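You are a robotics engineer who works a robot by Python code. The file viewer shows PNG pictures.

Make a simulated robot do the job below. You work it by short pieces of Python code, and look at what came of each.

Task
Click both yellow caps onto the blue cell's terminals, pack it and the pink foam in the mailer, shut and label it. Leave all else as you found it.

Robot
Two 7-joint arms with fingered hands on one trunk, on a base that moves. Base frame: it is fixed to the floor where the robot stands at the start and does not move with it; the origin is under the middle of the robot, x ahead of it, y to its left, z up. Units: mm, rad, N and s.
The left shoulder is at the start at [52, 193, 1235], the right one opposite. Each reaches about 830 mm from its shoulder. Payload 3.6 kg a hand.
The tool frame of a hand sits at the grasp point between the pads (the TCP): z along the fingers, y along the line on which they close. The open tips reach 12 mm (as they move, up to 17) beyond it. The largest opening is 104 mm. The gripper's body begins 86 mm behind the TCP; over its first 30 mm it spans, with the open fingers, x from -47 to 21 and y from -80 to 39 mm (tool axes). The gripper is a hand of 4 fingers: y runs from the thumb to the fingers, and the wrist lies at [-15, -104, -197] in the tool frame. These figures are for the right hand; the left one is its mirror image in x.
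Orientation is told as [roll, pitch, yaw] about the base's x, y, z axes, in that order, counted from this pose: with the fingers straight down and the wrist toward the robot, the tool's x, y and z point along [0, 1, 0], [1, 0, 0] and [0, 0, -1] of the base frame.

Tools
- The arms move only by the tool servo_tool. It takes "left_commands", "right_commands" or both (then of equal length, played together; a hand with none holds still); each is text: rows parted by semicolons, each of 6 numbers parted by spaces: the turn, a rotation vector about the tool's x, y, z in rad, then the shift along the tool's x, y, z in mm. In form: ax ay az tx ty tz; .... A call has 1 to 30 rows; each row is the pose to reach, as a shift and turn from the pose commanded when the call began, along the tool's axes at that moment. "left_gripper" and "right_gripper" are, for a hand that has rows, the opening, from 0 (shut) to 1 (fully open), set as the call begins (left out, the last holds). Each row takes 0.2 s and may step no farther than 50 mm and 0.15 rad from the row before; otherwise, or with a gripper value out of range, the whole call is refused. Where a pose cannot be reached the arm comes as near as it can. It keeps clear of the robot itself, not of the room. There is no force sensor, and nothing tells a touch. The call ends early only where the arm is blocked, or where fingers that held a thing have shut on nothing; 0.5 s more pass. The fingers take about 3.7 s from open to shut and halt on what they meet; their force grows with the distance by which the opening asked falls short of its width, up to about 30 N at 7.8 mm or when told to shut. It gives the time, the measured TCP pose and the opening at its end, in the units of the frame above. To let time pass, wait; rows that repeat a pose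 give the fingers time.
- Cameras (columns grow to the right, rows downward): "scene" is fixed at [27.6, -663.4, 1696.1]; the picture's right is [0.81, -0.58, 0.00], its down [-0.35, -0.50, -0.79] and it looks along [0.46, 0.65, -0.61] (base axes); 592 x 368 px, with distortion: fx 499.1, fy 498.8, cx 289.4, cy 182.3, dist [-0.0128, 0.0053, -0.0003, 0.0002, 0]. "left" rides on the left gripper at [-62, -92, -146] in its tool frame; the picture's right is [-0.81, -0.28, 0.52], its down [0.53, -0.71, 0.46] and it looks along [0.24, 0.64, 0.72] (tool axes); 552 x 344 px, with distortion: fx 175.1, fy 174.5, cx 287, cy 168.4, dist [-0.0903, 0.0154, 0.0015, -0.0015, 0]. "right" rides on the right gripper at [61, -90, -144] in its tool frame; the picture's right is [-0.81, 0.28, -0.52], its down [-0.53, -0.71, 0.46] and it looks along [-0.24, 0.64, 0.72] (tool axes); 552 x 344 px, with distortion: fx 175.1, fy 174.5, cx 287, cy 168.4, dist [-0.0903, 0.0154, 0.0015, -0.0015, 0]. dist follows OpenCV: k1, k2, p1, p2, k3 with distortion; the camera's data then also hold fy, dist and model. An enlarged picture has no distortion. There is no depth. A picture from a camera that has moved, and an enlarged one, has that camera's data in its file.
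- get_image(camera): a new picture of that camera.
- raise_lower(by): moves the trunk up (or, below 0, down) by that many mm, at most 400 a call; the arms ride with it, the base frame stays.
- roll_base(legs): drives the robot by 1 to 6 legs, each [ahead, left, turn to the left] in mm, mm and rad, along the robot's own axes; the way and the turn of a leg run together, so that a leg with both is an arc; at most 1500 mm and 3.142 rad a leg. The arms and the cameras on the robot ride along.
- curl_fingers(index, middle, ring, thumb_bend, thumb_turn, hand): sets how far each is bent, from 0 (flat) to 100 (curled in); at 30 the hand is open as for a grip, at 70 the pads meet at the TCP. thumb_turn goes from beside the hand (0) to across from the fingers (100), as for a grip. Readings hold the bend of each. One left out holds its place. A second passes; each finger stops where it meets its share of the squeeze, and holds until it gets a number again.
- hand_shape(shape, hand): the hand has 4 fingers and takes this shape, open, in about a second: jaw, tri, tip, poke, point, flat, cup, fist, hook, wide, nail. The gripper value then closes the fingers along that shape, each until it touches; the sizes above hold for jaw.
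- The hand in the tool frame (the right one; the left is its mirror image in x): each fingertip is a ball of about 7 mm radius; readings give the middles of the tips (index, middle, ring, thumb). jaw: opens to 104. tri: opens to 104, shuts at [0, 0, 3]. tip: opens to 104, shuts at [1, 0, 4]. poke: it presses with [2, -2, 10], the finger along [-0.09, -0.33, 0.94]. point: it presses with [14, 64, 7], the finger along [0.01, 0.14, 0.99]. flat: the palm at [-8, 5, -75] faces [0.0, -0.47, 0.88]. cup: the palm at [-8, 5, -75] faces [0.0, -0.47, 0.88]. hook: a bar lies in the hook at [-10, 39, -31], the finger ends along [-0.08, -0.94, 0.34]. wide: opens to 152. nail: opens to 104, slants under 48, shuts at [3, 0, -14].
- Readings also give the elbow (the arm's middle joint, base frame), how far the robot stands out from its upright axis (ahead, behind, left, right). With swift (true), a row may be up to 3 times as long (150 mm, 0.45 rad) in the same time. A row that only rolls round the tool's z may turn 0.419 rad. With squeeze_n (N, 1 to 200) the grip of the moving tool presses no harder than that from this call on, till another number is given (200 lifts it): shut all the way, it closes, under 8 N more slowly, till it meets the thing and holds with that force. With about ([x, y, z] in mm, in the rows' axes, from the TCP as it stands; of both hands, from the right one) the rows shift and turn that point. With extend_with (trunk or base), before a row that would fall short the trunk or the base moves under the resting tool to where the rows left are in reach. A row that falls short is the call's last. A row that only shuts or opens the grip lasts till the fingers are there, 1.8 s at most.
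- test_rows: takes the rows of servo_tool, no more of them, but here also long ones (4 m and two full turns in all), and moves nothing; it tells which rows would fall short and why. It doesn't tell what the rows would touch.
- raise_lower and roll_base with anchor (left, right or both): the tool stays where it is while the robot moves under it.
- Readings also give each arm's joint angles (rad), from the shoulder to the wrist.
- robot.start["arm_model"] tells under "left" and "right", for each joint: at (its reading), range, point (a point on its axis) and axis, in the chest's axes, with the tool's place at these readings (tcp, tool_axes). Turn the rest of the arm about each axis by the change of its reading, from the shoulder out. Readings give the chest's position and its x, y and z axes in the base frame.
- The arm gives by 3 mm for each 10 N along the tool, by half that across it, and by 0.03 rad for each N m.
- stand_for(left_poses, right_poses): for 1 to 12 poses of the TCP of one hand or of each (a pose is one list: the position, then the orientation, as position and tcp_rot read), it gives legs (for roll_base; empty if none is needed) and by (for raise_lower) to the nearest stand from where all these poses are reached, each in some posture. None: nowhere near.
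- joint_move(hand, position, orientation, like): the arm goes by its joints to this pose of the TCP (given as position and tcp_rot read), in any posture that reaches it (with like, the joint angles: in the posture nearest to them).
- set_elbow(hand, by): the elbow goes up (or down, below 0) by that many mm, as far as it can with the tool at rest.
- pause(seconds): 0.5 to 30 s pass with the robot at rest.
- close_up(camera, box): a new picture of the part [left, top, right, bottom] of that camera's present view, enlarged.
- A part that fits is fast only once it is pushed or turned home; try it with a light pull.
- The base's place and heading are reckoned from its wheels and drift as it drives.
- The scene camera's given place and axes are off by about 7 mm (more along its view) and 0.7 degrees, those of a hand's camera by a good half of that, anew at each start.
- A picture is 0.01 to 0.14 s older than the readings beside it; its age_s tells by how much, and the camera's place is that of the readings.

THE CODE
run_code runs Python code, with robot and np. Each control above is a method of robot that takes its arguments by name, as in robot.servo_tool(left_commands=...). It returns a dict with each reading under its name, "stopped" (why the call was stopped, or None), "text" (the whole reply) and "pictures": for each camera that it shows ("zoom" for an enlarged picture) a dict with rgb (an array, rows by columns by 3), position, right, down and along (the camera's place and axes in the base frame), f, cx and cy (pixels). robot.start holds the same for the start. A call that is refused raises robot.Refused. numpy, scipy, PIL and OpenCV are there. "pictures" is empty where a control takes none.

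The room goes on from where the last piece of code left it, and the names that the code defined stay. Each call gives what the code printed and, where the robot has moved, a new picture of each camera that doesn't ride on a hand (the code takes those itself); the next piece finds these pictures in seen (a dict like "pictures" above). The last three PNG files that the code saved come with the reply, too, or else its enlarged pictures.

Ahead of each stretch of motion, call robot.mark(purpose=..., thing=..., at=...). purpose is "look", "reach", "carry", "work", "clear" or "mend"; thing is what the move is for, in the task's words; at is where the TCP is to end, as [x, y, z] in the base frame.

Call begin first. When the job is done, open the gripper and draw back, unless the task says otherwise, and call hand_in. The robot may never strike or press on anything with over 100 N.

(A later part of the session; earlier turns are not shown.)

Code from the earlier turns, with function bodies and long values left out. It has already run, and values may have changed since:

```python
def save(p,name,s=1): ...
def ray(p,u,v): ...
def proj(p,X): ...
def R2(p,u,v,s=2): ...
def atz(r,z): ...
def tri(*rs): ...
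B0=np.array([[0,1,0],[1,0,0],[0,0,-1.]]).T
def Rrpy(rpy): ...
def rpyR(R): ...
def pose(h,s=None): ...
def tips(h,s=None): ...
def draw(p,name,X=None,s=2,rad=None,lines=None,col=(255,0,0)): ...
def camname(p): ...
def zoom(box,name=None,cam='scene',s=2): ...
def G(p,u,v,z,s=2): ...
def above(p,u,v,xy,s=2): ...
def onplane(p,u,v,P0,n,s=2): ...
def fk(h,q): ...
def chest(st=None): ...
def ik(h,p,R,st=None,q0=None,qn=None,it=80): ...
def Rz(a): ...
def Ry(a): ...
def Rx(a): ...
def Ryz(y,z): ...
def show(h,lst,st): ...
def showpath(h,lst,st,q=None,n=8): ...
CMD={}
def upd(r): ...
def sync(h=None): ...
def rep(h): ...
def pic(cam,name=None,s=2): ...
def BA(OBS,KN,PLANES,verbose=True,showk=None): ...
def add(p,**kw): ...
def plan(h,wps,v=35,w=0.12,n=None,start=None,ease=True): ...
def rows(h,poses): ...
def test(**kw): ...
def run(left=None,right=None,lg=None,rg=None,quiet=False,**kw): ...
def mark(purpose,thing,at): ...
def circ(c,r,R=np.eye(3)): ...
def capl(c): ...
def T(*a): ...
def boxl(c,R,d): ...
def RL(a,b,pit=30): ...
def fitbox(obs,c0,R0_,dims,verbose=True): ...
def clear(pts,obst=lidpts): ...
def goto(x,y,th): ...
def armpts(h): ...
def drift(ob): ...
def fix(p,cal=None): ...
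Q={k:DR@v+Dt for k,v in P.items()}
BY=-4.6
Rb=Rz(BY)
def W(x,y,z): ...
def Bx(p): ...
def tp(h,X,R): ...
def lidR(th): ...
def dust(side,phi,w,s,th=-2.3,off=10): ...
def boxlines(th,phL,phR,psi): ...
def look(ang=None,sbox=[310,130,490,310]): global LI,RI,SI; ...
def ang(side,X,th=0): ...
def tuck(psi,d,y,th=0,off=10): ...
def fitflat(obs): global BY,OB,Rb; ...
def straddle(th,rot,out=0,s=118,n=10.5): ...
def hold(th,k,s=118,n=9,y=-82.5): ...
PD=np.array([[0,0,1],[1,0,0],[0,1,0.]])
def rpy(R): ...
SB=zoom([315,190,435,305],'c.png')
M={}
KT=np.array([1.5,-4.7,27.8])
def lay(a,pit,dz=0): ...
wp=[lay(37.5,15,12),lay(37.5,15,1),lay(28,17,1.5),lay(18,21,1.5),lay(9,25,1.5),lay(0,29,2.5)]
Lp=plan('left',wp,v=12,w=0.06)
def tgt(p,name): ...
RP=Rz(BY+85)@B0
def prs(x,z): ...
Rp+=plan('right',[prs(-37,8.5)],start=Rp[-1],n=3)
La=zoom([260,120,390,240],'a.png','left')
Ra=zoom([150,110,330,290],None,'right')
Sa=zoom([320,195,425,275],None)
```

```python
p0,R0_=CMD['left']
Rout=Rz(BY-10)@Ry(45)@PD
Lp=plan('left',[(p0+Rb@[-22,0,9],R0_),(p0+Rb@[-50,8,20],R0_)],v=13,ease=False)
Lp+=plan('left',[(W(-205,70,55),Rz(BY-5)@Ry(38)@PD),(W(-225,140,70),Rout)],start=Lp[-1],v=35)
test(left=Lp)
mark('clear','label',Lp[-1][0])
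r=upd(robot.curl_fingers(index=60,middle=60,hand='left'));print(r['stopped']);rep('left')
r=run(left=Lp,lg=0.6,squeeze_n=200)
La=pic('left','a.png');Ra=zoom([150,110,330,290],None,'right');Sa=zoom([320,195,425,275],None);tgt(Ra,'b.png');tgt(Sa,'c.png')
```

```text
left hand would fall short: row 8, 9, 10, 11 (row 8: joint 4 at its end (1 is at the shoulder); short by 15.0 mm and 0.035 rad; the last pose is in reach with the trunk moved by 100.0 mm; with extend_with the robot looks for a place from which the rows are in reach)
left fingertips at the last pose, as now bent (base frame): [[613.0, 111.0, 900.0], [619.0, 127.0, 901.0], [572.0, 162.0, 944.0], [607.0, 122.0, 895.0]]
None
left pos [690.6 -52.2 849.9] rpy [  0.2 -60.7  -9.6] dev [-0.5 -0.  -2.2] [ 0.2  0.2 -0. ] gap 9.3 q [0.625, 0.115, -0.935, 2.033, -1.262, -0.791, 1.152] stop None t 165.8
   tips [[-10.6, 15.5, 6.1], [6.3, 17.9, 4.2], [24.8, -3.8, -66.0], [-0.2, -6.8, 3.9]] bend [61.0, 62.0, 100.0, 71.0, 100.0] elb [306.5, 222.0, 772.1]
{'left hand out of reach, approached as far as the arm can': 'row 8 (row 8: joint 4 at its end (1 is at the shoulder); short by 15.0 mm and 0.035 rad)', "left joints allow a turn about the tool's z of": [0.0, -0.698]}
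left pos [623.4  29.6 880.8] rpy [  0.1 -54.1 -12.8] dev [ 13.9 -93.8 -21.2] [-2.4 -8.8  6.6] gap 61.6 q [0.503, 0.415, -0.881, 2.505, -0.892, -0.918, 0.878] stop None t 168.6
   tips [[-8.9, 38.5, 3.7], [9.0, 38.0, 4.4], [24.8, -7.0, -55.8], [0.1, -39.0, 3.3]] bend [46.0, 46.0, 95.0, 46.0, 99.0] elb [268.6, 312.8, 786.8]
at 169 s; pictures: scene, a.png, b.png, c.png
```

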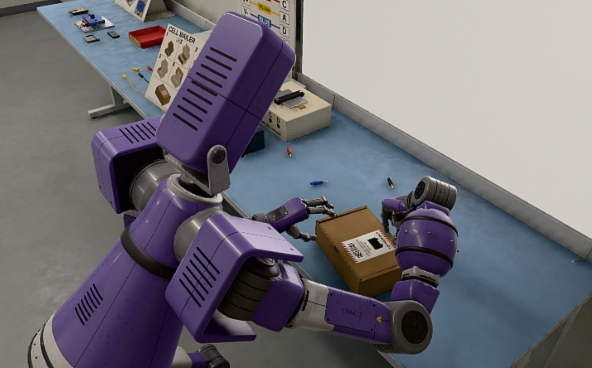

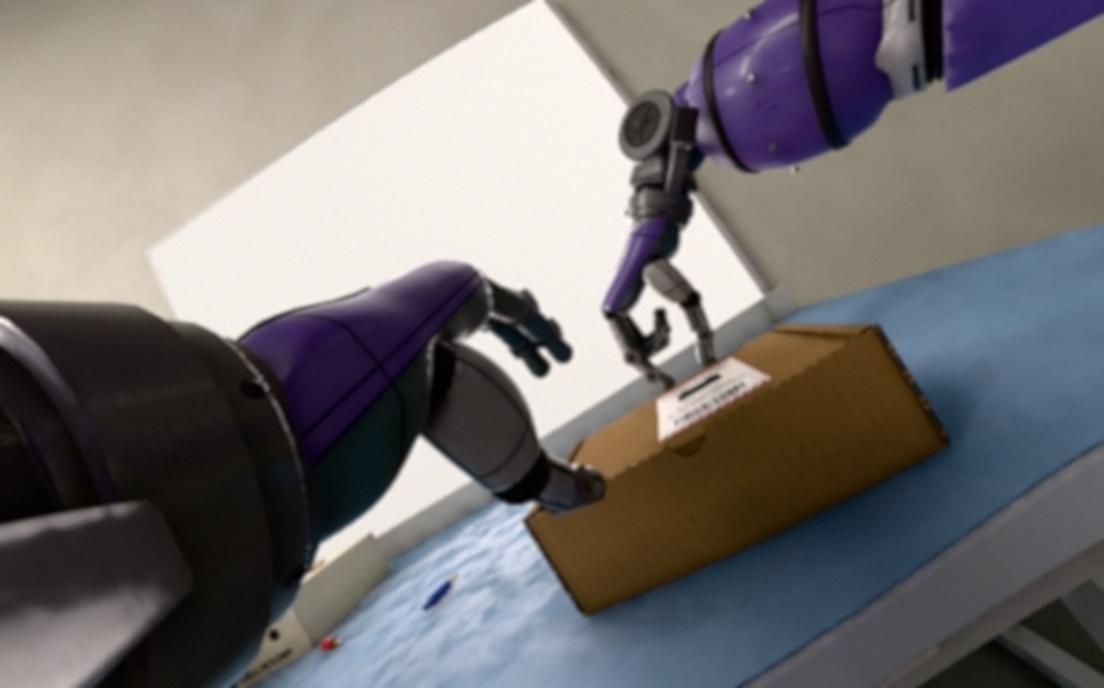

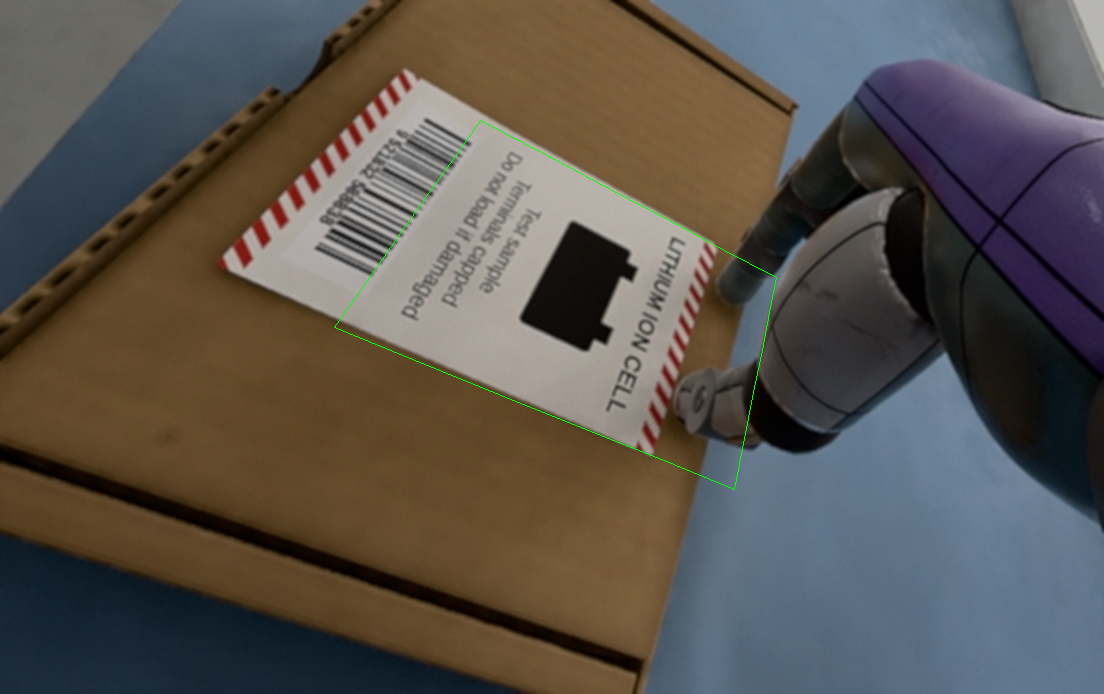

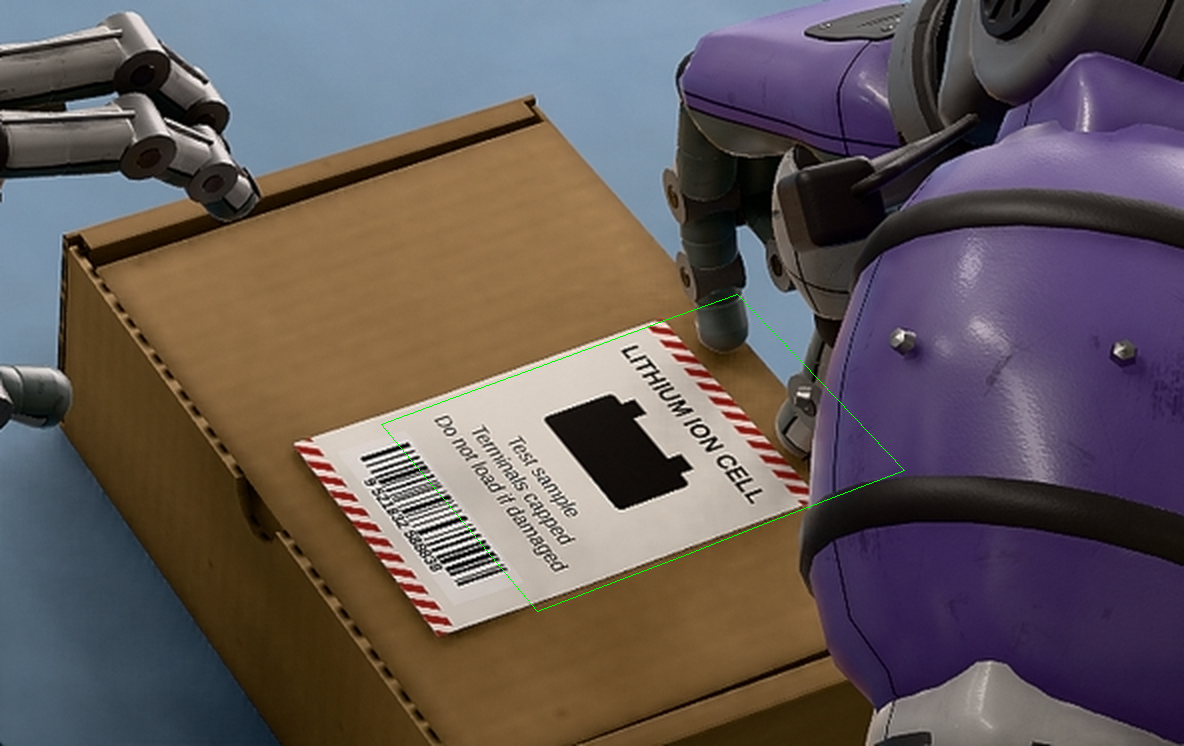

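```python
cr=CMD['right'];sync();CMD['right']=cr
rep('right')
SB=zoom([310,190,430,305],'a.png');Lb=zoom([255,150,480,315],'b.png','left');Lc=zoom([315,165,400,230],'c.png','left')
print({k:np.round(v,1) for k,v in Q.items()})
```

```text
right pos [769.1 -64.1 845.7] rpy [-0.2 -0.5 75.8] dev [-0.1  0.4  5.2] [ 0.4 -0.3  0.1] gap 25.1 q [1.494, 0.531, -0.644, 1.566, 1.326, -1.496, -0.599] stop None t 168.6
   tips [[-0.2, 20.5, 4.0], [-7.8, -4.1, -46.4], [-24.7, -7.2, -54.8], [-1.1, -22.0, 3.5]] bend [59.0, 93.0, 95.0, 59.0, 100.0] elb [532.0, -309.8, 929.2]
{'FLbot': array([624.1,  71.7, 760.8]), 'FLtop': array([622.8,  72.6, 832.3]), 'FRtop': array([ 629.6, -155.9,  831.7]), 'FRbot': array([ 629.5, -155.2,  761.2]), 'BRtop': array([ 779. , -151.9,  831.1]), 'BLtop': array([773.4,  76. , 831.5]), 'capA': array([691.4, 136.1, 775.5]), 'capB': array([750. , 255.7, 775.4]), 'd1': array([772.5,  23.2, 879.6]), 'd2': array([773. ,  -1.6, 887.9]), 'd3': array([773.8, -48.1, 899. ]), 'd4': array([774.8, -80.9, 953.8]), 'd5': array([774.6, -89. , 948.2]), 'd6': array([ 775.8, -127.2,  942. ]), 'd7': array([625.4, -19.1, 789.2]), 'd8': array([729.6, -71.4, 762.5]), 'blue tip': array([847. , 278.9, 763.9]), 'lidR': array([ 777.5, -139.8,  975.9]), 'lidL': array([771.7,  63.2, 976.3]), 'dustR': array([ 779.8, -201. ,  946.5]), 'cellFR': array([588.4, 454. , 760.7]), 'cellFL': array([583.7, 477.9, 760.9]), 'cellBR': array([732.3, 479.1, 761. ]), 'vent': array([658.5, 479.2, 850.6]), 'redFR': array([697.9, 475. , 852.6]), 'redFL': array([694. , 496. , 853.2]), 'peel': array([668.7, 552. , 844.4]), 'dustL': array([771.2, 126. , 947.7]), 'dustL2': array([771. , 125.8, 895.3]), 'held': array([707.8, 485.3, 895. ]), 'stFb': array([710.2, 488.5, 853.3]), 'redBR': array([725. , 480.1, 853.1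]), 'stN': array([607.3, 469.5, 864.6]), 'topFR': array([589. , 453.8, 849.9]), 'topFL': array([584.4, 478.2, 850.1]), 'labFR': array([651.2, 577.6, 834.6]), 'labFL': array([654.8, 651.8, 836.4]), 'labBL': array([767.5, 646. , 837.2]), 'icoL': array([718.6, 628.8, 837.3]), 'icoR': array([717.4, 593.1, 836. ]), 'peelL': array([679.6, 662. , 836.1]), 'foamBL': array([1059.1,   29. ,  774.2])}
at 169 s; pictures: a.png, b.png, c.png
```

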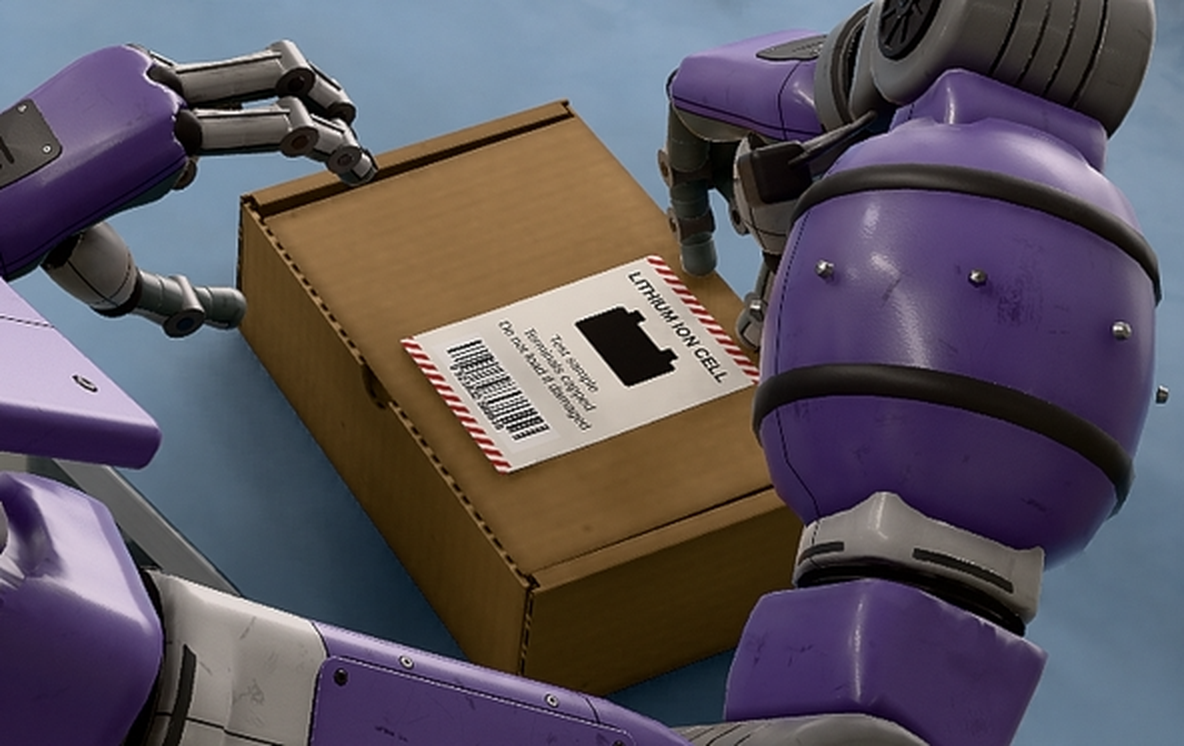

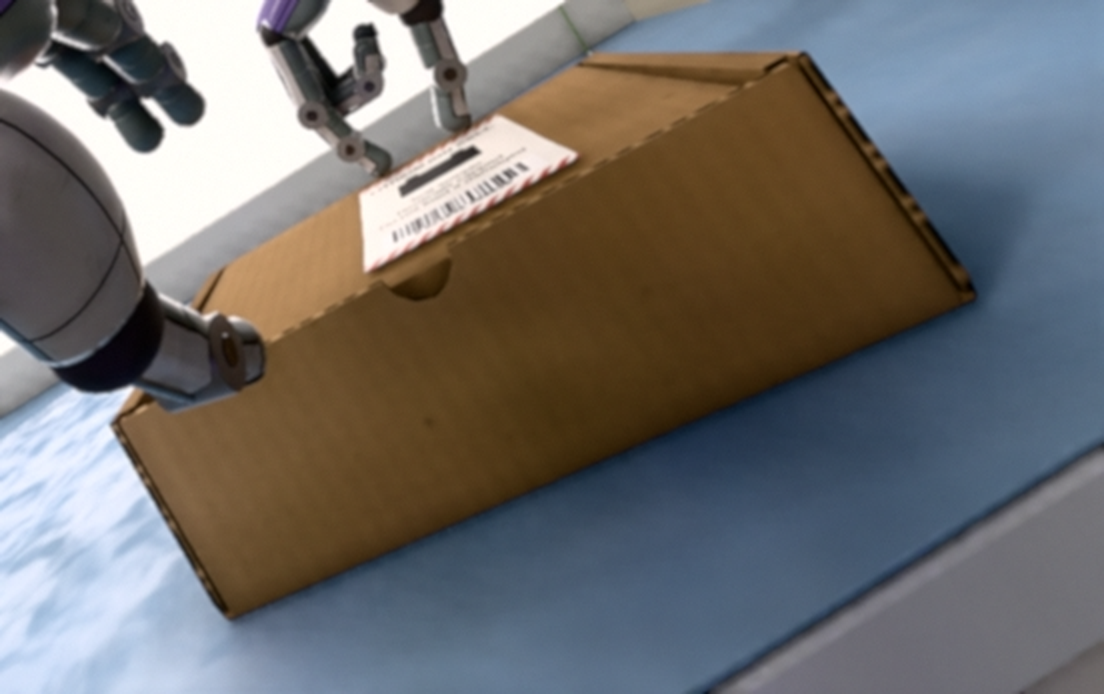

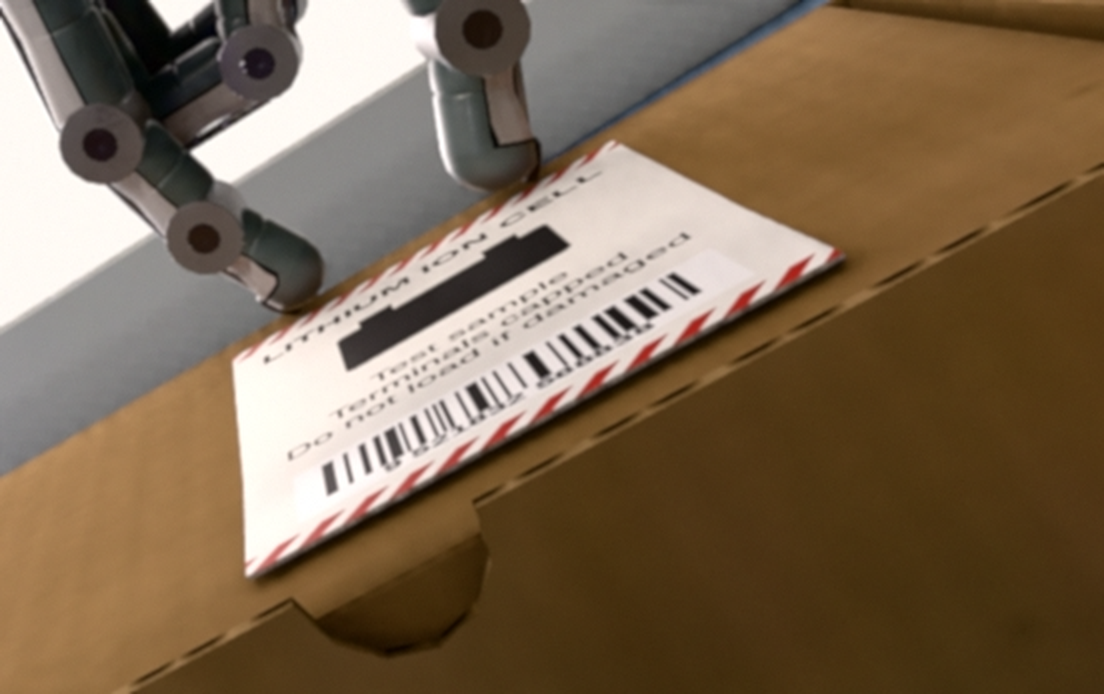

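```python
c_start=(Q['FLtop']+Q['FRtop']+Q['BRtop']+Q['BLtop'])/4
fitflat([(SB,241,195,(-1,1,1)),(SB,567,100,(1,1,1)),(SB,536,590,(-1,-1,1)),(Lb,111,425,(-1,1,1)),(Lb,231,619,(-1,1,-1)),(Lb,805,52,(-1,-1,1)),(Lb,977,297,(-1,-1,-1))])
print('centre moved from start',W(-74,0,0)-c_start)
for nm,o in dict(FL=[(Lc,246,574),(Ra,407,68),(Sa,294,441)],FR=[(Lc,846,254),(Ra,218,264),(Sa,440,635)],BL=[(Lc,232,360),(Ra,718,246),(Sa,662,320)],BR=[(Lc,615,140),(Ra,649,456)]).items():
    x,e=T(*o);print(nm,Bx(x).round(1),e)
print('lid front corners',Bx(T((Ra,330,62),(Sa,250,490))[0]))
print([Bx(x).round(1) for x in tips('right')],[Bx(x).round(1) for x in tips('left')])
```

```text
shift [-26.252   6.777  -1.699] [1.3 0.3 1.6 0.4 2.2 1.2 0.3]
OB [782.231 -46.615 832.   ] yaw -11.016949370070305
centre moved from start [8.396 7.307 0.383]
FL [-130.3   17.    -0.3] [0.5, 0.1, 0.4]
FR [-130.3  -59.    -0.7] [0.5, 0.3, 0.2]
BL [-17.4  16.7   1.6] [0.3, 0.3, 0.3]
BR [-18.4 -59.4   2.1] [0.1, 0.1]
lid front corners [-147.612    8.756   -4.286]
[array([-8.2,  0.8,  9.9]), array([ -2.1, -24.6,  60.1]), array([ 14.5, -28.7,  68.5]), array([ -9.7, -41.7,  10. ])] [array([-145.2,   34.8,   77.8]), array([-144.4,   52.7,   77. ]), array([-219. ,   70.6,   75.9]), array([-190.7,   45.2,   15.3])]
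at 169 s; pictures: none, as the robot has not moved
```

```python
RP=CMD['right'][1]
def prs(x,z): return (W(x,-21,z),RP)
A=plan('right',[prs(-12,21),prs(-42,25),prs(-73,20)],v=22);A+=plan('right',[prs(-75,7.5)],start=A[-1],n=3)
B=plan('right',[prs(-77,19),prs(-95,22),prs(-113,18)],start=A[-1],v=20);B+=plan('right',[prs(-114,6.3)],start=B[-1],n=3)
t=robot.test_rows(right_commands=rows('right',A+B))['text'];print(t)
assert t.startswith('every row')
for P_ in (A,B):
    mark('work','label',P_[-1][0]);run(right=P_);print('TCP',Bx(pose('right')[0]))
Lc=zoom([315,165,400,230],'a.png','left');Ra=zoom([170,110,370,300],'b.png','right');SB=zoom([310,190,430,305],'c.png')
```

```text
every row is in reach
right fingertips at the last pose, as now bent (base frame): [[672.0, -27.0, 833.0], [674.0, -52.0, 884.0], [690.0, -59.0, 892.0], [663.0, -68.0, 835.0]]
{"right joints allow a turn about the tool's z of": [1.571, -2.793]}
right pos [704.7 -53.2 844.5] rpy [-0.2 -0.3 75.8] dev [ 0.1 -0.3  5. ] [ 0.3 -0.3  0.1] gap 24.4 q [1.372, 0.607, -0.628, 1.871, 1.306, -1.492, -0.415] stop None t 170.7
   tips [[0.0, 19.0, 4.2], [-7.8, -4.1, -46.4], [-24.7, -7.2, -54.8], [0.7, -21.0, 3.3]] bend [60.0, 93.0, 95.0, 60.0, 100.0] elb [503.3, -336.8, 913.2]
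TCP [-74.844 -21.28   12.5  ]
{"right joints allow a turn about the tool's z of": [1.396, -2.967]}
right pos [667.3 -45.9 842.9] rpy [ 0.  -0.3 75.8] dev [ 1.  -0.5  4.6] [ 0.3 -0.1  0.1] gap 26.7 q [1.307, 0.648, -0.623, 2.033, 1.286, -1.491, -0.312] stop None t 172.5
   tips [[0.0, 19.0, 4.2], [-7.8, -4.1, -46.4], [-24.7, -7.2, -54.8], [-0.6, -19.8, 3.2]] bend [60.0, 93.0, 95.0, 60.0, 100.0] elb [487.0, -347.7, 903.9]
TCP [-112.95   -21.262   10.9  ]
at 173 s; pictures: scene, a.png, b.png, c.png
```

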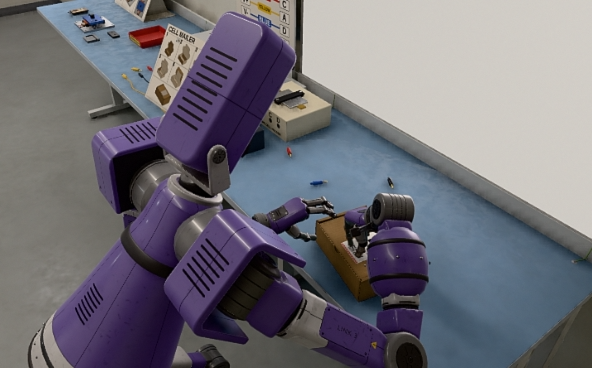

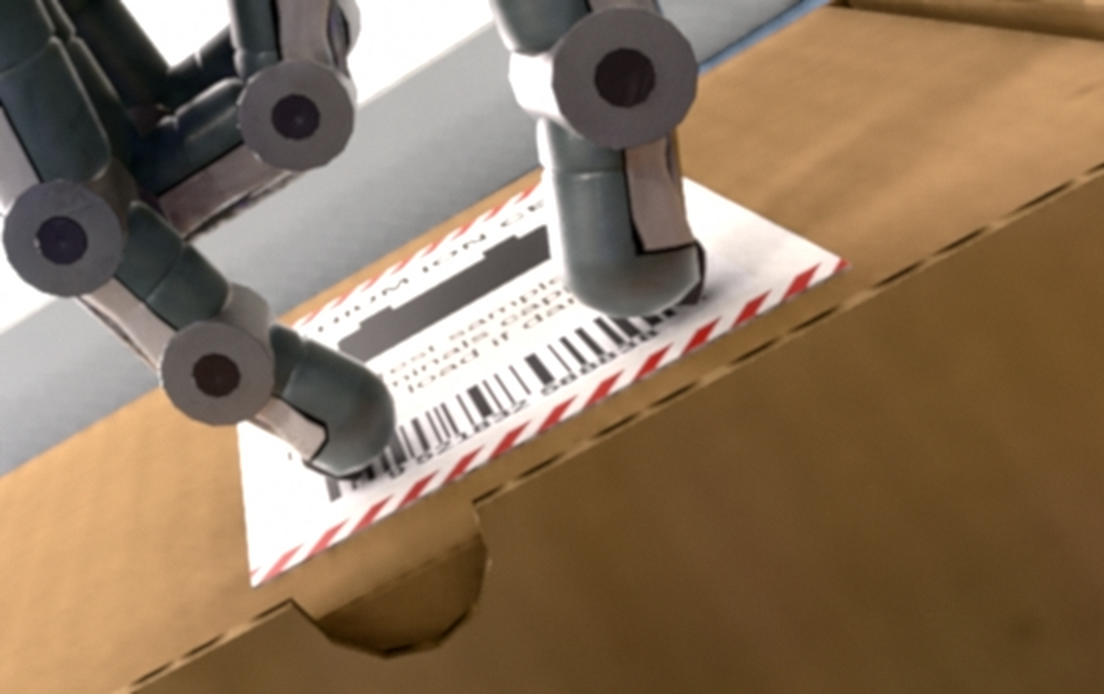

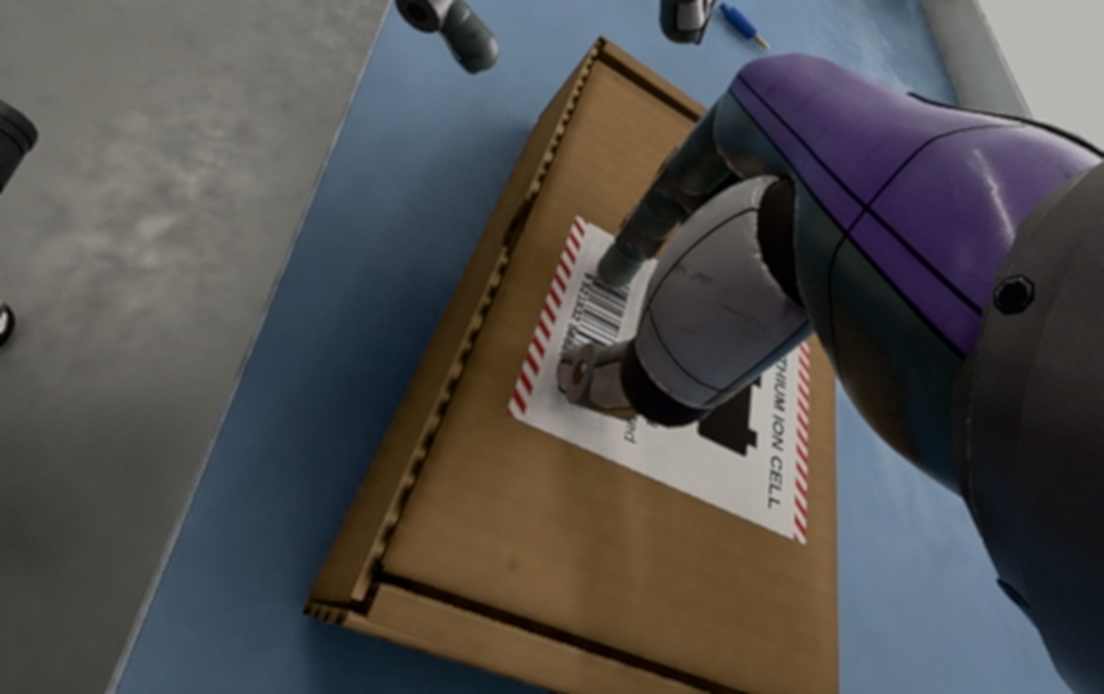

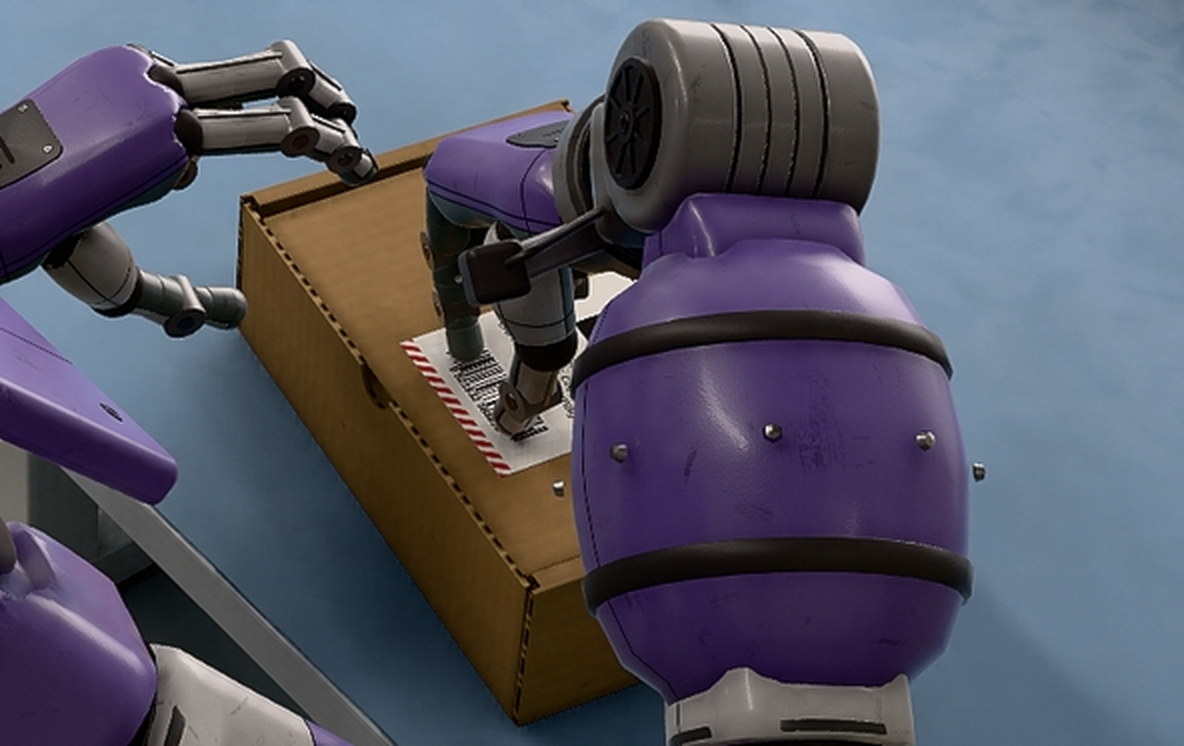

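```python
A=plan('right',[prs(-114,30),(W(-118,-45,65),RP)],v=25)
t=robot.test_rows(right_commands=rows('right',A))['text'];print(t);assert t.startswith('every row')
mark('clear','label',A[-1][0]);run(right=A)
Lc=zoom([315,165,400,230],'a.png','left');Ra=zoom([190,120,330,270],'b.png','right');Lb=zoom([255,150,480,315],'c.png','left')
```

```text
every row is in reach
right fingertips at the last pose, as now bent (base frame): [[663.0, -50.0, 892.0], [666.0, -75.0, 943.0], [681.0, -82.0, 951.0], [654.0, -88.0, 893.0]]
{"right joints allow a turn about the tool's z of": [2.793, -2.967]}
right pos [656.3 -68.5 895.3] rpy [ 0.1  0.  75.8] dev [-1.5 -0.3 -1.7] [0.  0.1 0.1] gap 24.8 q [1.393, 0.698, -0.545, 2.086, 1.415, -1.59, -0.251] stop None t 173.7
   tips [[0.2, 18.9, 4.2], [-8.7, -3.8, -47.3], [-24.7, -7.2, -54.8], [-0.6, -19.8, 3.2]] bend [60.0, 93.0, 95.0, 61.0, 100.0] elb [497.1, -359.7, 928.1]
at 174 s; pictures: scene, a.png, b.png, c.png
```

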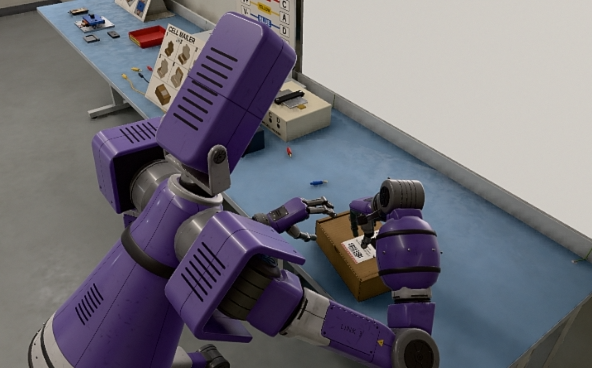

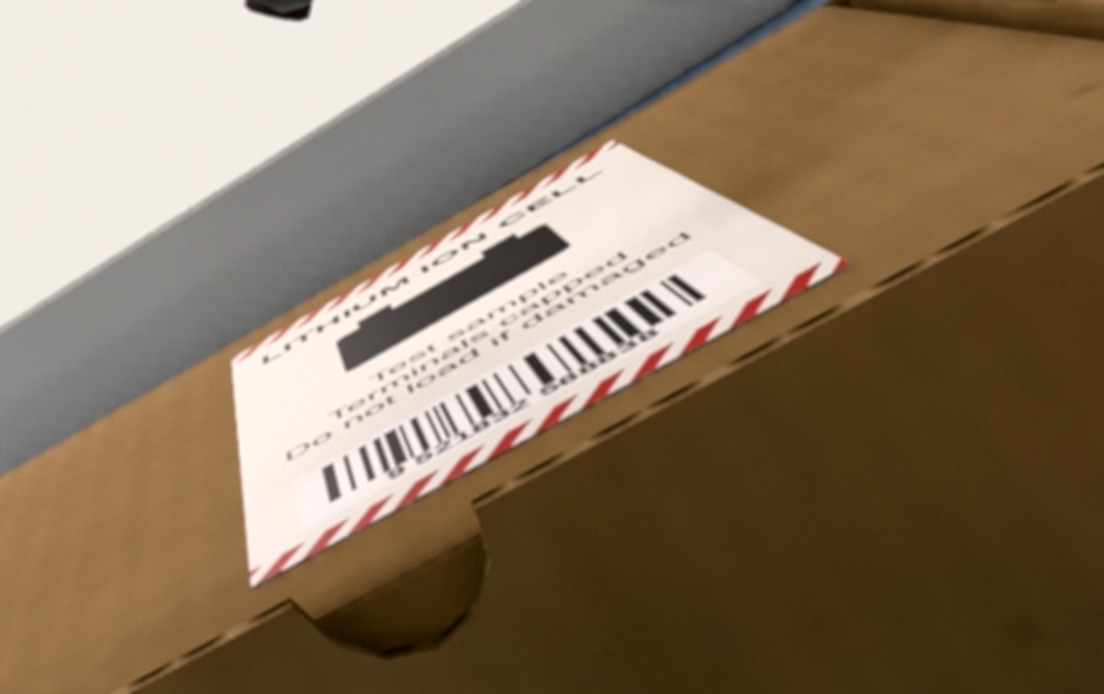

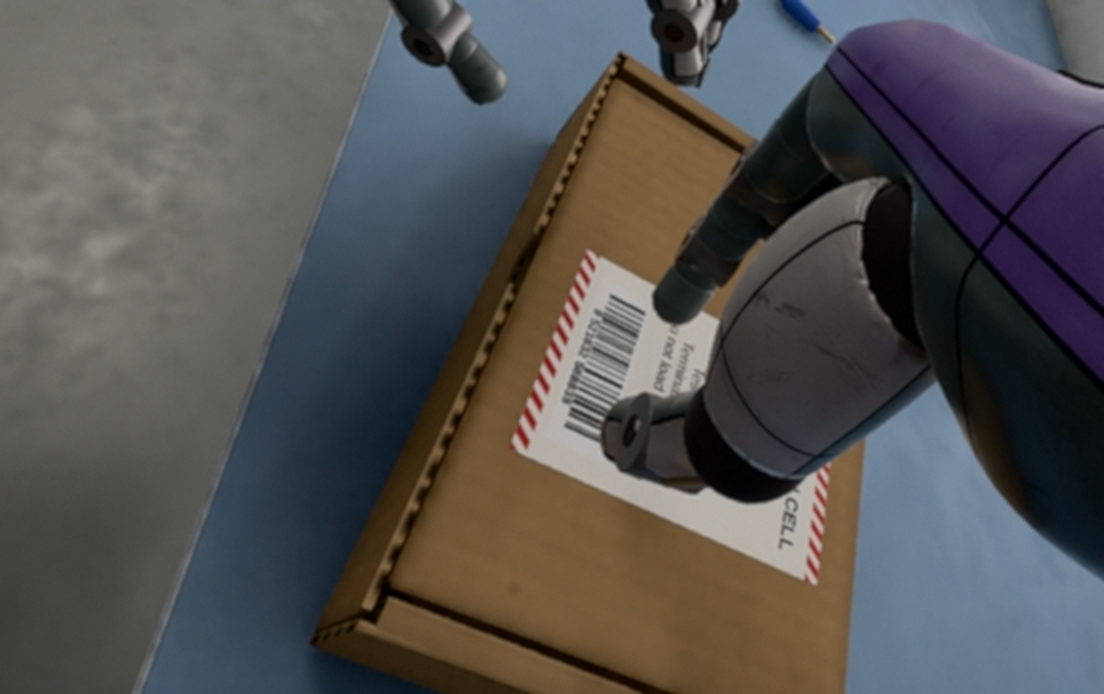

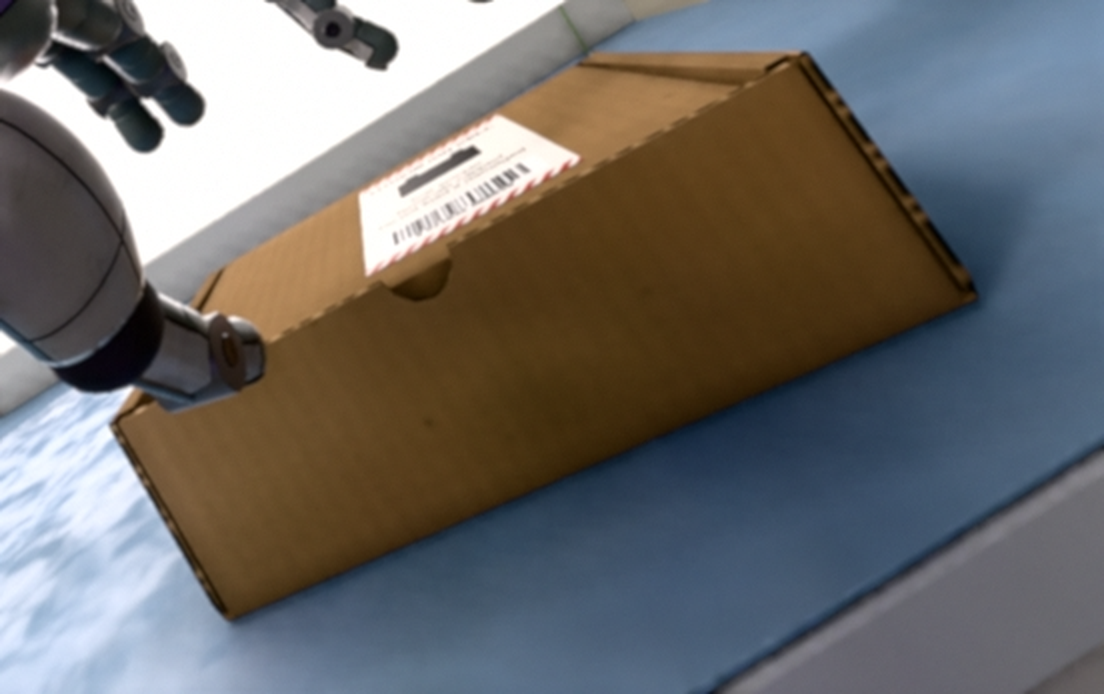

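```python
mark('clear','mailer',CMD['right'][0]+[0,0,150])
r=upd(robot.raise_lower(by=150));print(r['stopped']);sync();rep('left');rep('right')
Lp=plan('left',[([560,230,960],Rz(-15)@Ry(-25)@B0)],v=26)
Rp=plan('right',[([560,-270,990],Rz(25)@Ry(-15)@B0)],n=len(Lp))
n=max(len(Lp),len(Rp));Lp+=[Lp[-1]]*(n-len(Lp));Rp+=[Rp[-1]]*(n-len(Rp))
t=robot.test_rows(left_commands=rows('left',Lp),right_commands=rows('right',Rp))['text'];print(n,t)
if t.startswith('every row'):
    mark('clear','mailer',Rp[-1][0]);run(left=Lp,right=Rp,lg=1,rg=1)
LI=pic('left','a.png');RI=pic('right','b.png');SB=zoom([200,70,450,310],'c.png')
```

```text
None
left pos [ 625.1   28.  1028.2] rpy [  0.1 -54.  -12.9] dev [0. 0. 0.] [0. 0. 0.] gap 61.6 q [0.101, 0.089, -0.571, 2.423, -0.56, -0.609, 0.393] stop None t 176.1
   tips [[-8.9, 38.5, 3.7], [9.0, 38.0, 4.4], [24.8, -7.0, -55.8], [0.1, -39.0, 3.3]] bend [46.0, 46.0, 95.0, 46.0, 99.0] elb [187.3, 215.2, 928.4]
right pos [ 658.2  -68.8 1044.6] rpy [-0.2  0.3 75.8] dev [0. 0. 0.] [0. 0. 0.] gap 25.3 q [1.265, 0.688, -0.635, 1.95, 1.422, -1.538, -0.325] stop None t 176.1
   tips [[0.2, 18.9, 4.2], [-8.7, -3.8, -47.3], [-24.7, -7.2, -54.8], [-0.6, -19.8, 3.2]] bend [60.0, 93.0, 95.0, 61.0, 100.0] elb [478.6, -354.3, 1095.8]
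10 left hand would fall short: row 3, 4, 5, 6, 7, 8, 9, 10 (row 3: joint 4 at its end (1 is at the shoulder); short by 25.0 mm and 0.052 rad; the last pose is in reach with the trunk moved by 50.0 mm; with extend_with the robot looks for a place from which the rows are in reach)
left fingertips at the last pose, as now bent (base frame): [[592.0, 213.0, 975.0], [597.0, 230.0, 975.0], [537.0, 263.0, 1009.0], [527.0, 240.0, 943.0]]
right fingertips at the last pose, as now bent (base frame): [[577.0, -261.0, 992.0], [549.0, -285.0, 1036.0], [551.0, -301.0, 1043.0], [543.0, -277.0, 983.0]]
at 176 s; pictures: scene, a.png, b.png, c.png
```

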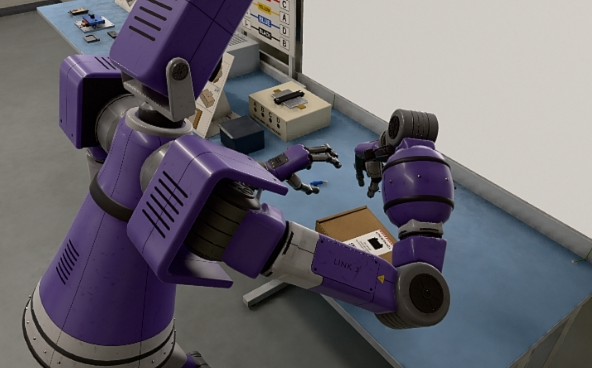

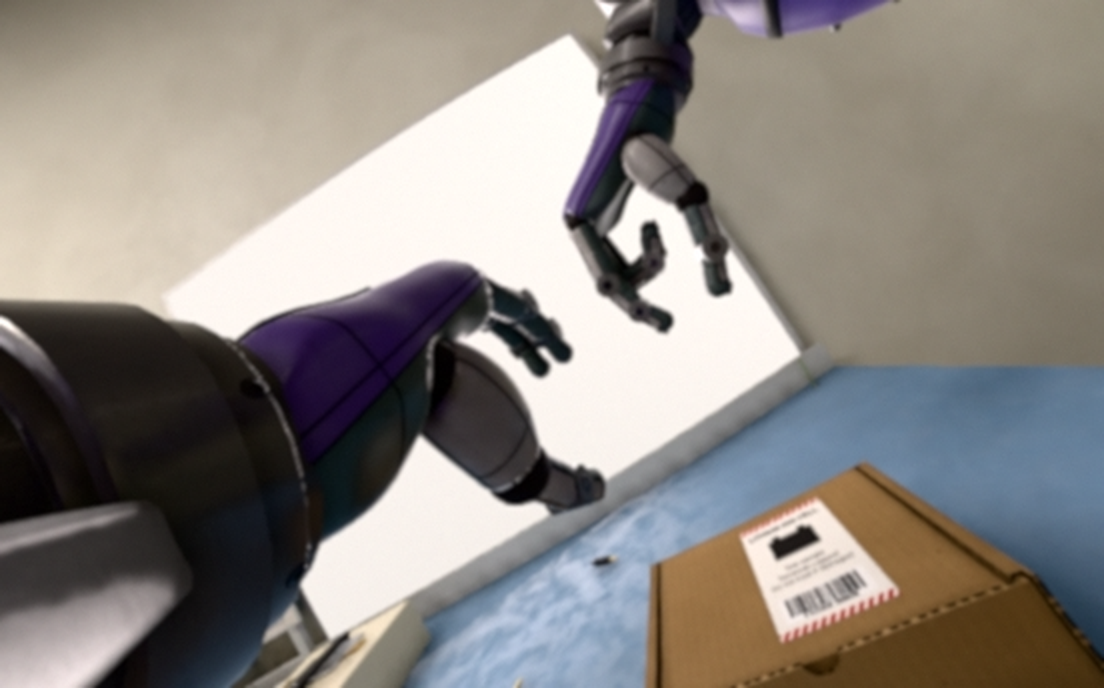

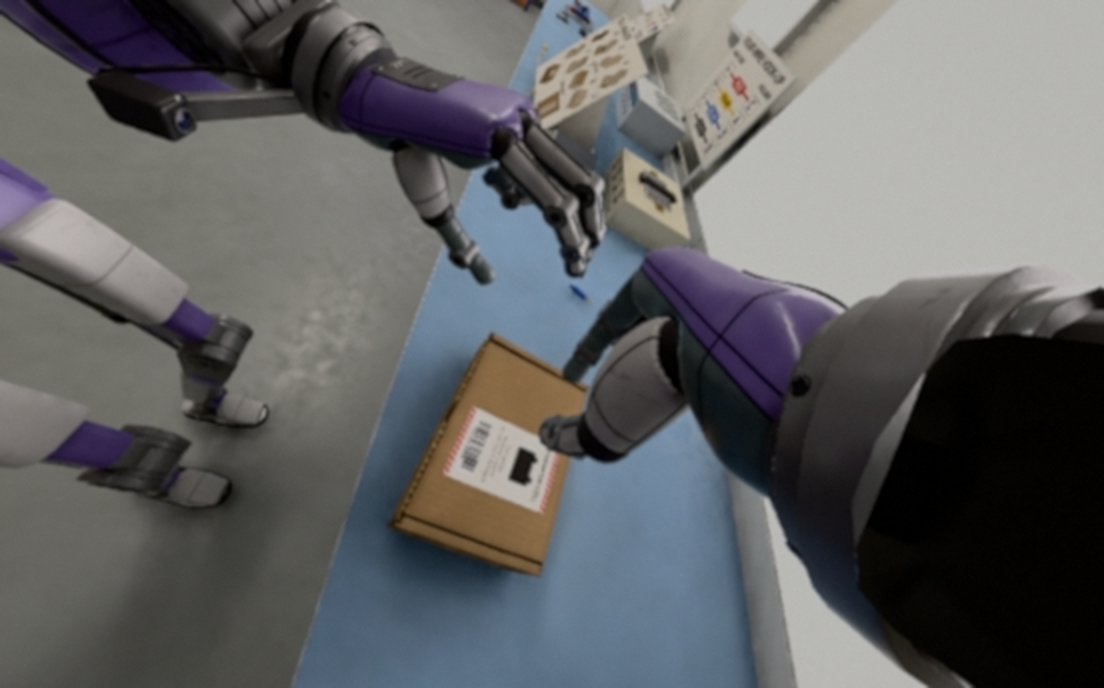

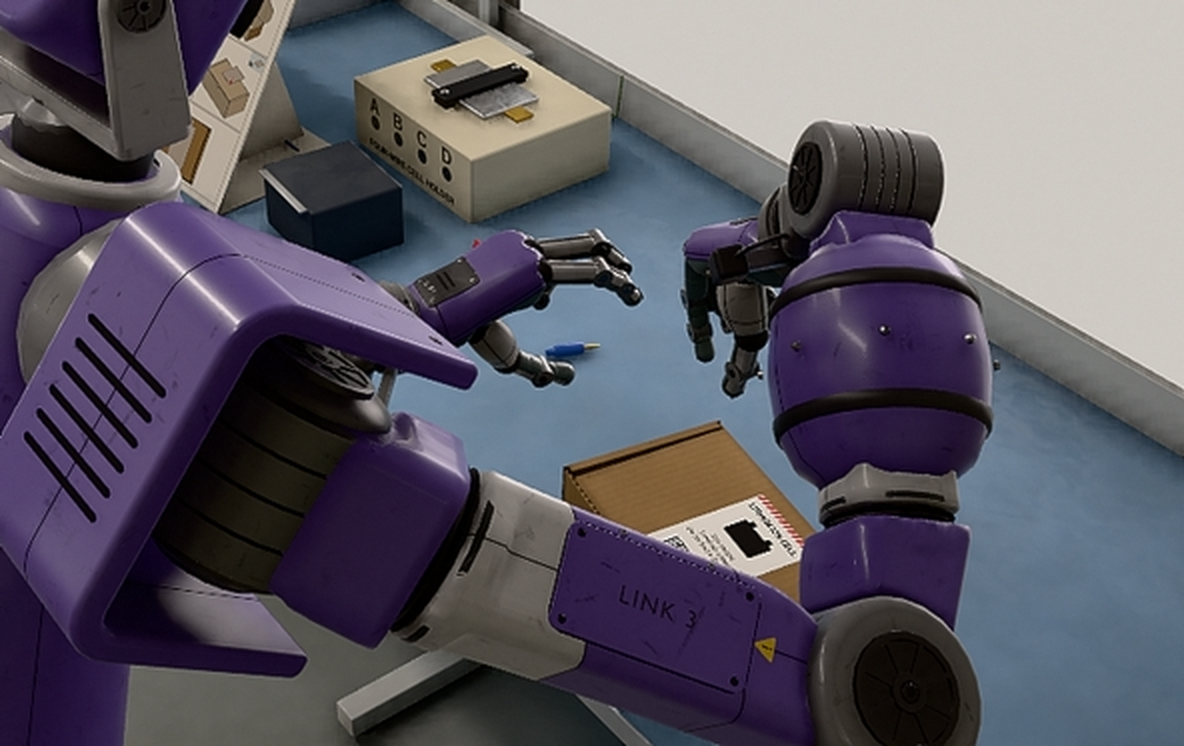

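```python
Lp=plan('left',[([615,230,960],Rz(-10)@Ry(-45)@B0)],n=10)
Rp=plan('right',[([590,-310,980],Rz(25)@Ry(-20)@B0)],n=10)
n=max(len(Lp),len(Rp));Lp+=[Lp[-1]]*(n-len(Lp));Rp+=[Rp[-1]]*(n-len(Rp))
t=robot.test_rows(left_commands=rows('left',Lp),right_commands=rows('right',Rp))['text'];print(n,t)
if t.startswith('every row'):
    mark('clear','mailer',Rp[-1][0]);run(left=Lp,right=Rp,lg=1,rg=1)
RI=pic('right','a.png');SB=zoom([200,70,450,310],'b.png');save(robot.start['pictures']['scene'],'c.png',2)
```

```text
10 every row is in reach
left fingertips at the last pose, as now bent (base frame): [[642.0, 217.0, 987.0], [645.0, 234.0, 987.0], [576.0, 263.0, 997.0], [589.0, 235.0, 933.0]]
right fingertips at the last pose, as now bent (base frame): [[607.0, -301.0, 984.0], [576.0, -326.0, 1024.0], [577.0, -343.0, 1030.0], [573.0, -317.0, 972.0]]
{"left joints allow a turn about the tool's z of": [1.047, -0.698], "right joints allow a turn about the tool's z of": [0.698, -3.491]}
left pos [614.4 232.4 961.6] rpy [  0.2 -45.1 -10.4] dev [-0.6  2.4  1.6] [ 0.1 -0.2 -0.2] gap 97.2 q [-0.164, 0.639, 0.003, 2.395, -0.141, -0.386, 0.682] stop None t 179.1
   tips [[-8.4, 58.6, 2.8], [8.4, 58.6, 3.6], [24.8, -7.0, -55.8], [0.0, -60.4, 2.9]] bend [31.0, 30.0, 95.0, 33.0, 97.0] elb [138.2, 389.4, 1007.5]
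right pos [ 588.3 -310.9  980.6] rpy [  0.6 -19.7  24.7] dev [-1.7 -0.9  0.6] [ 0.4  0.5 -0.1] gap 91.6 q [-0.297, 0.831, 0.695, 2.286, 1.323, -0.88, -0.293] stop None t 179.1
   tips [[-0.5, 57.8, 2.2], [-8.7, -3.8, -47.3], [-24.7, -7.2, -54.8], [0.6, -59.1, 2.2]] bend [31.0, 93.0, 95.0, 34.0, 97.0] elb [167.7, -422.3, 1067.1]
at 180 s; pictures: scene, a.png, b.png, c.png
```

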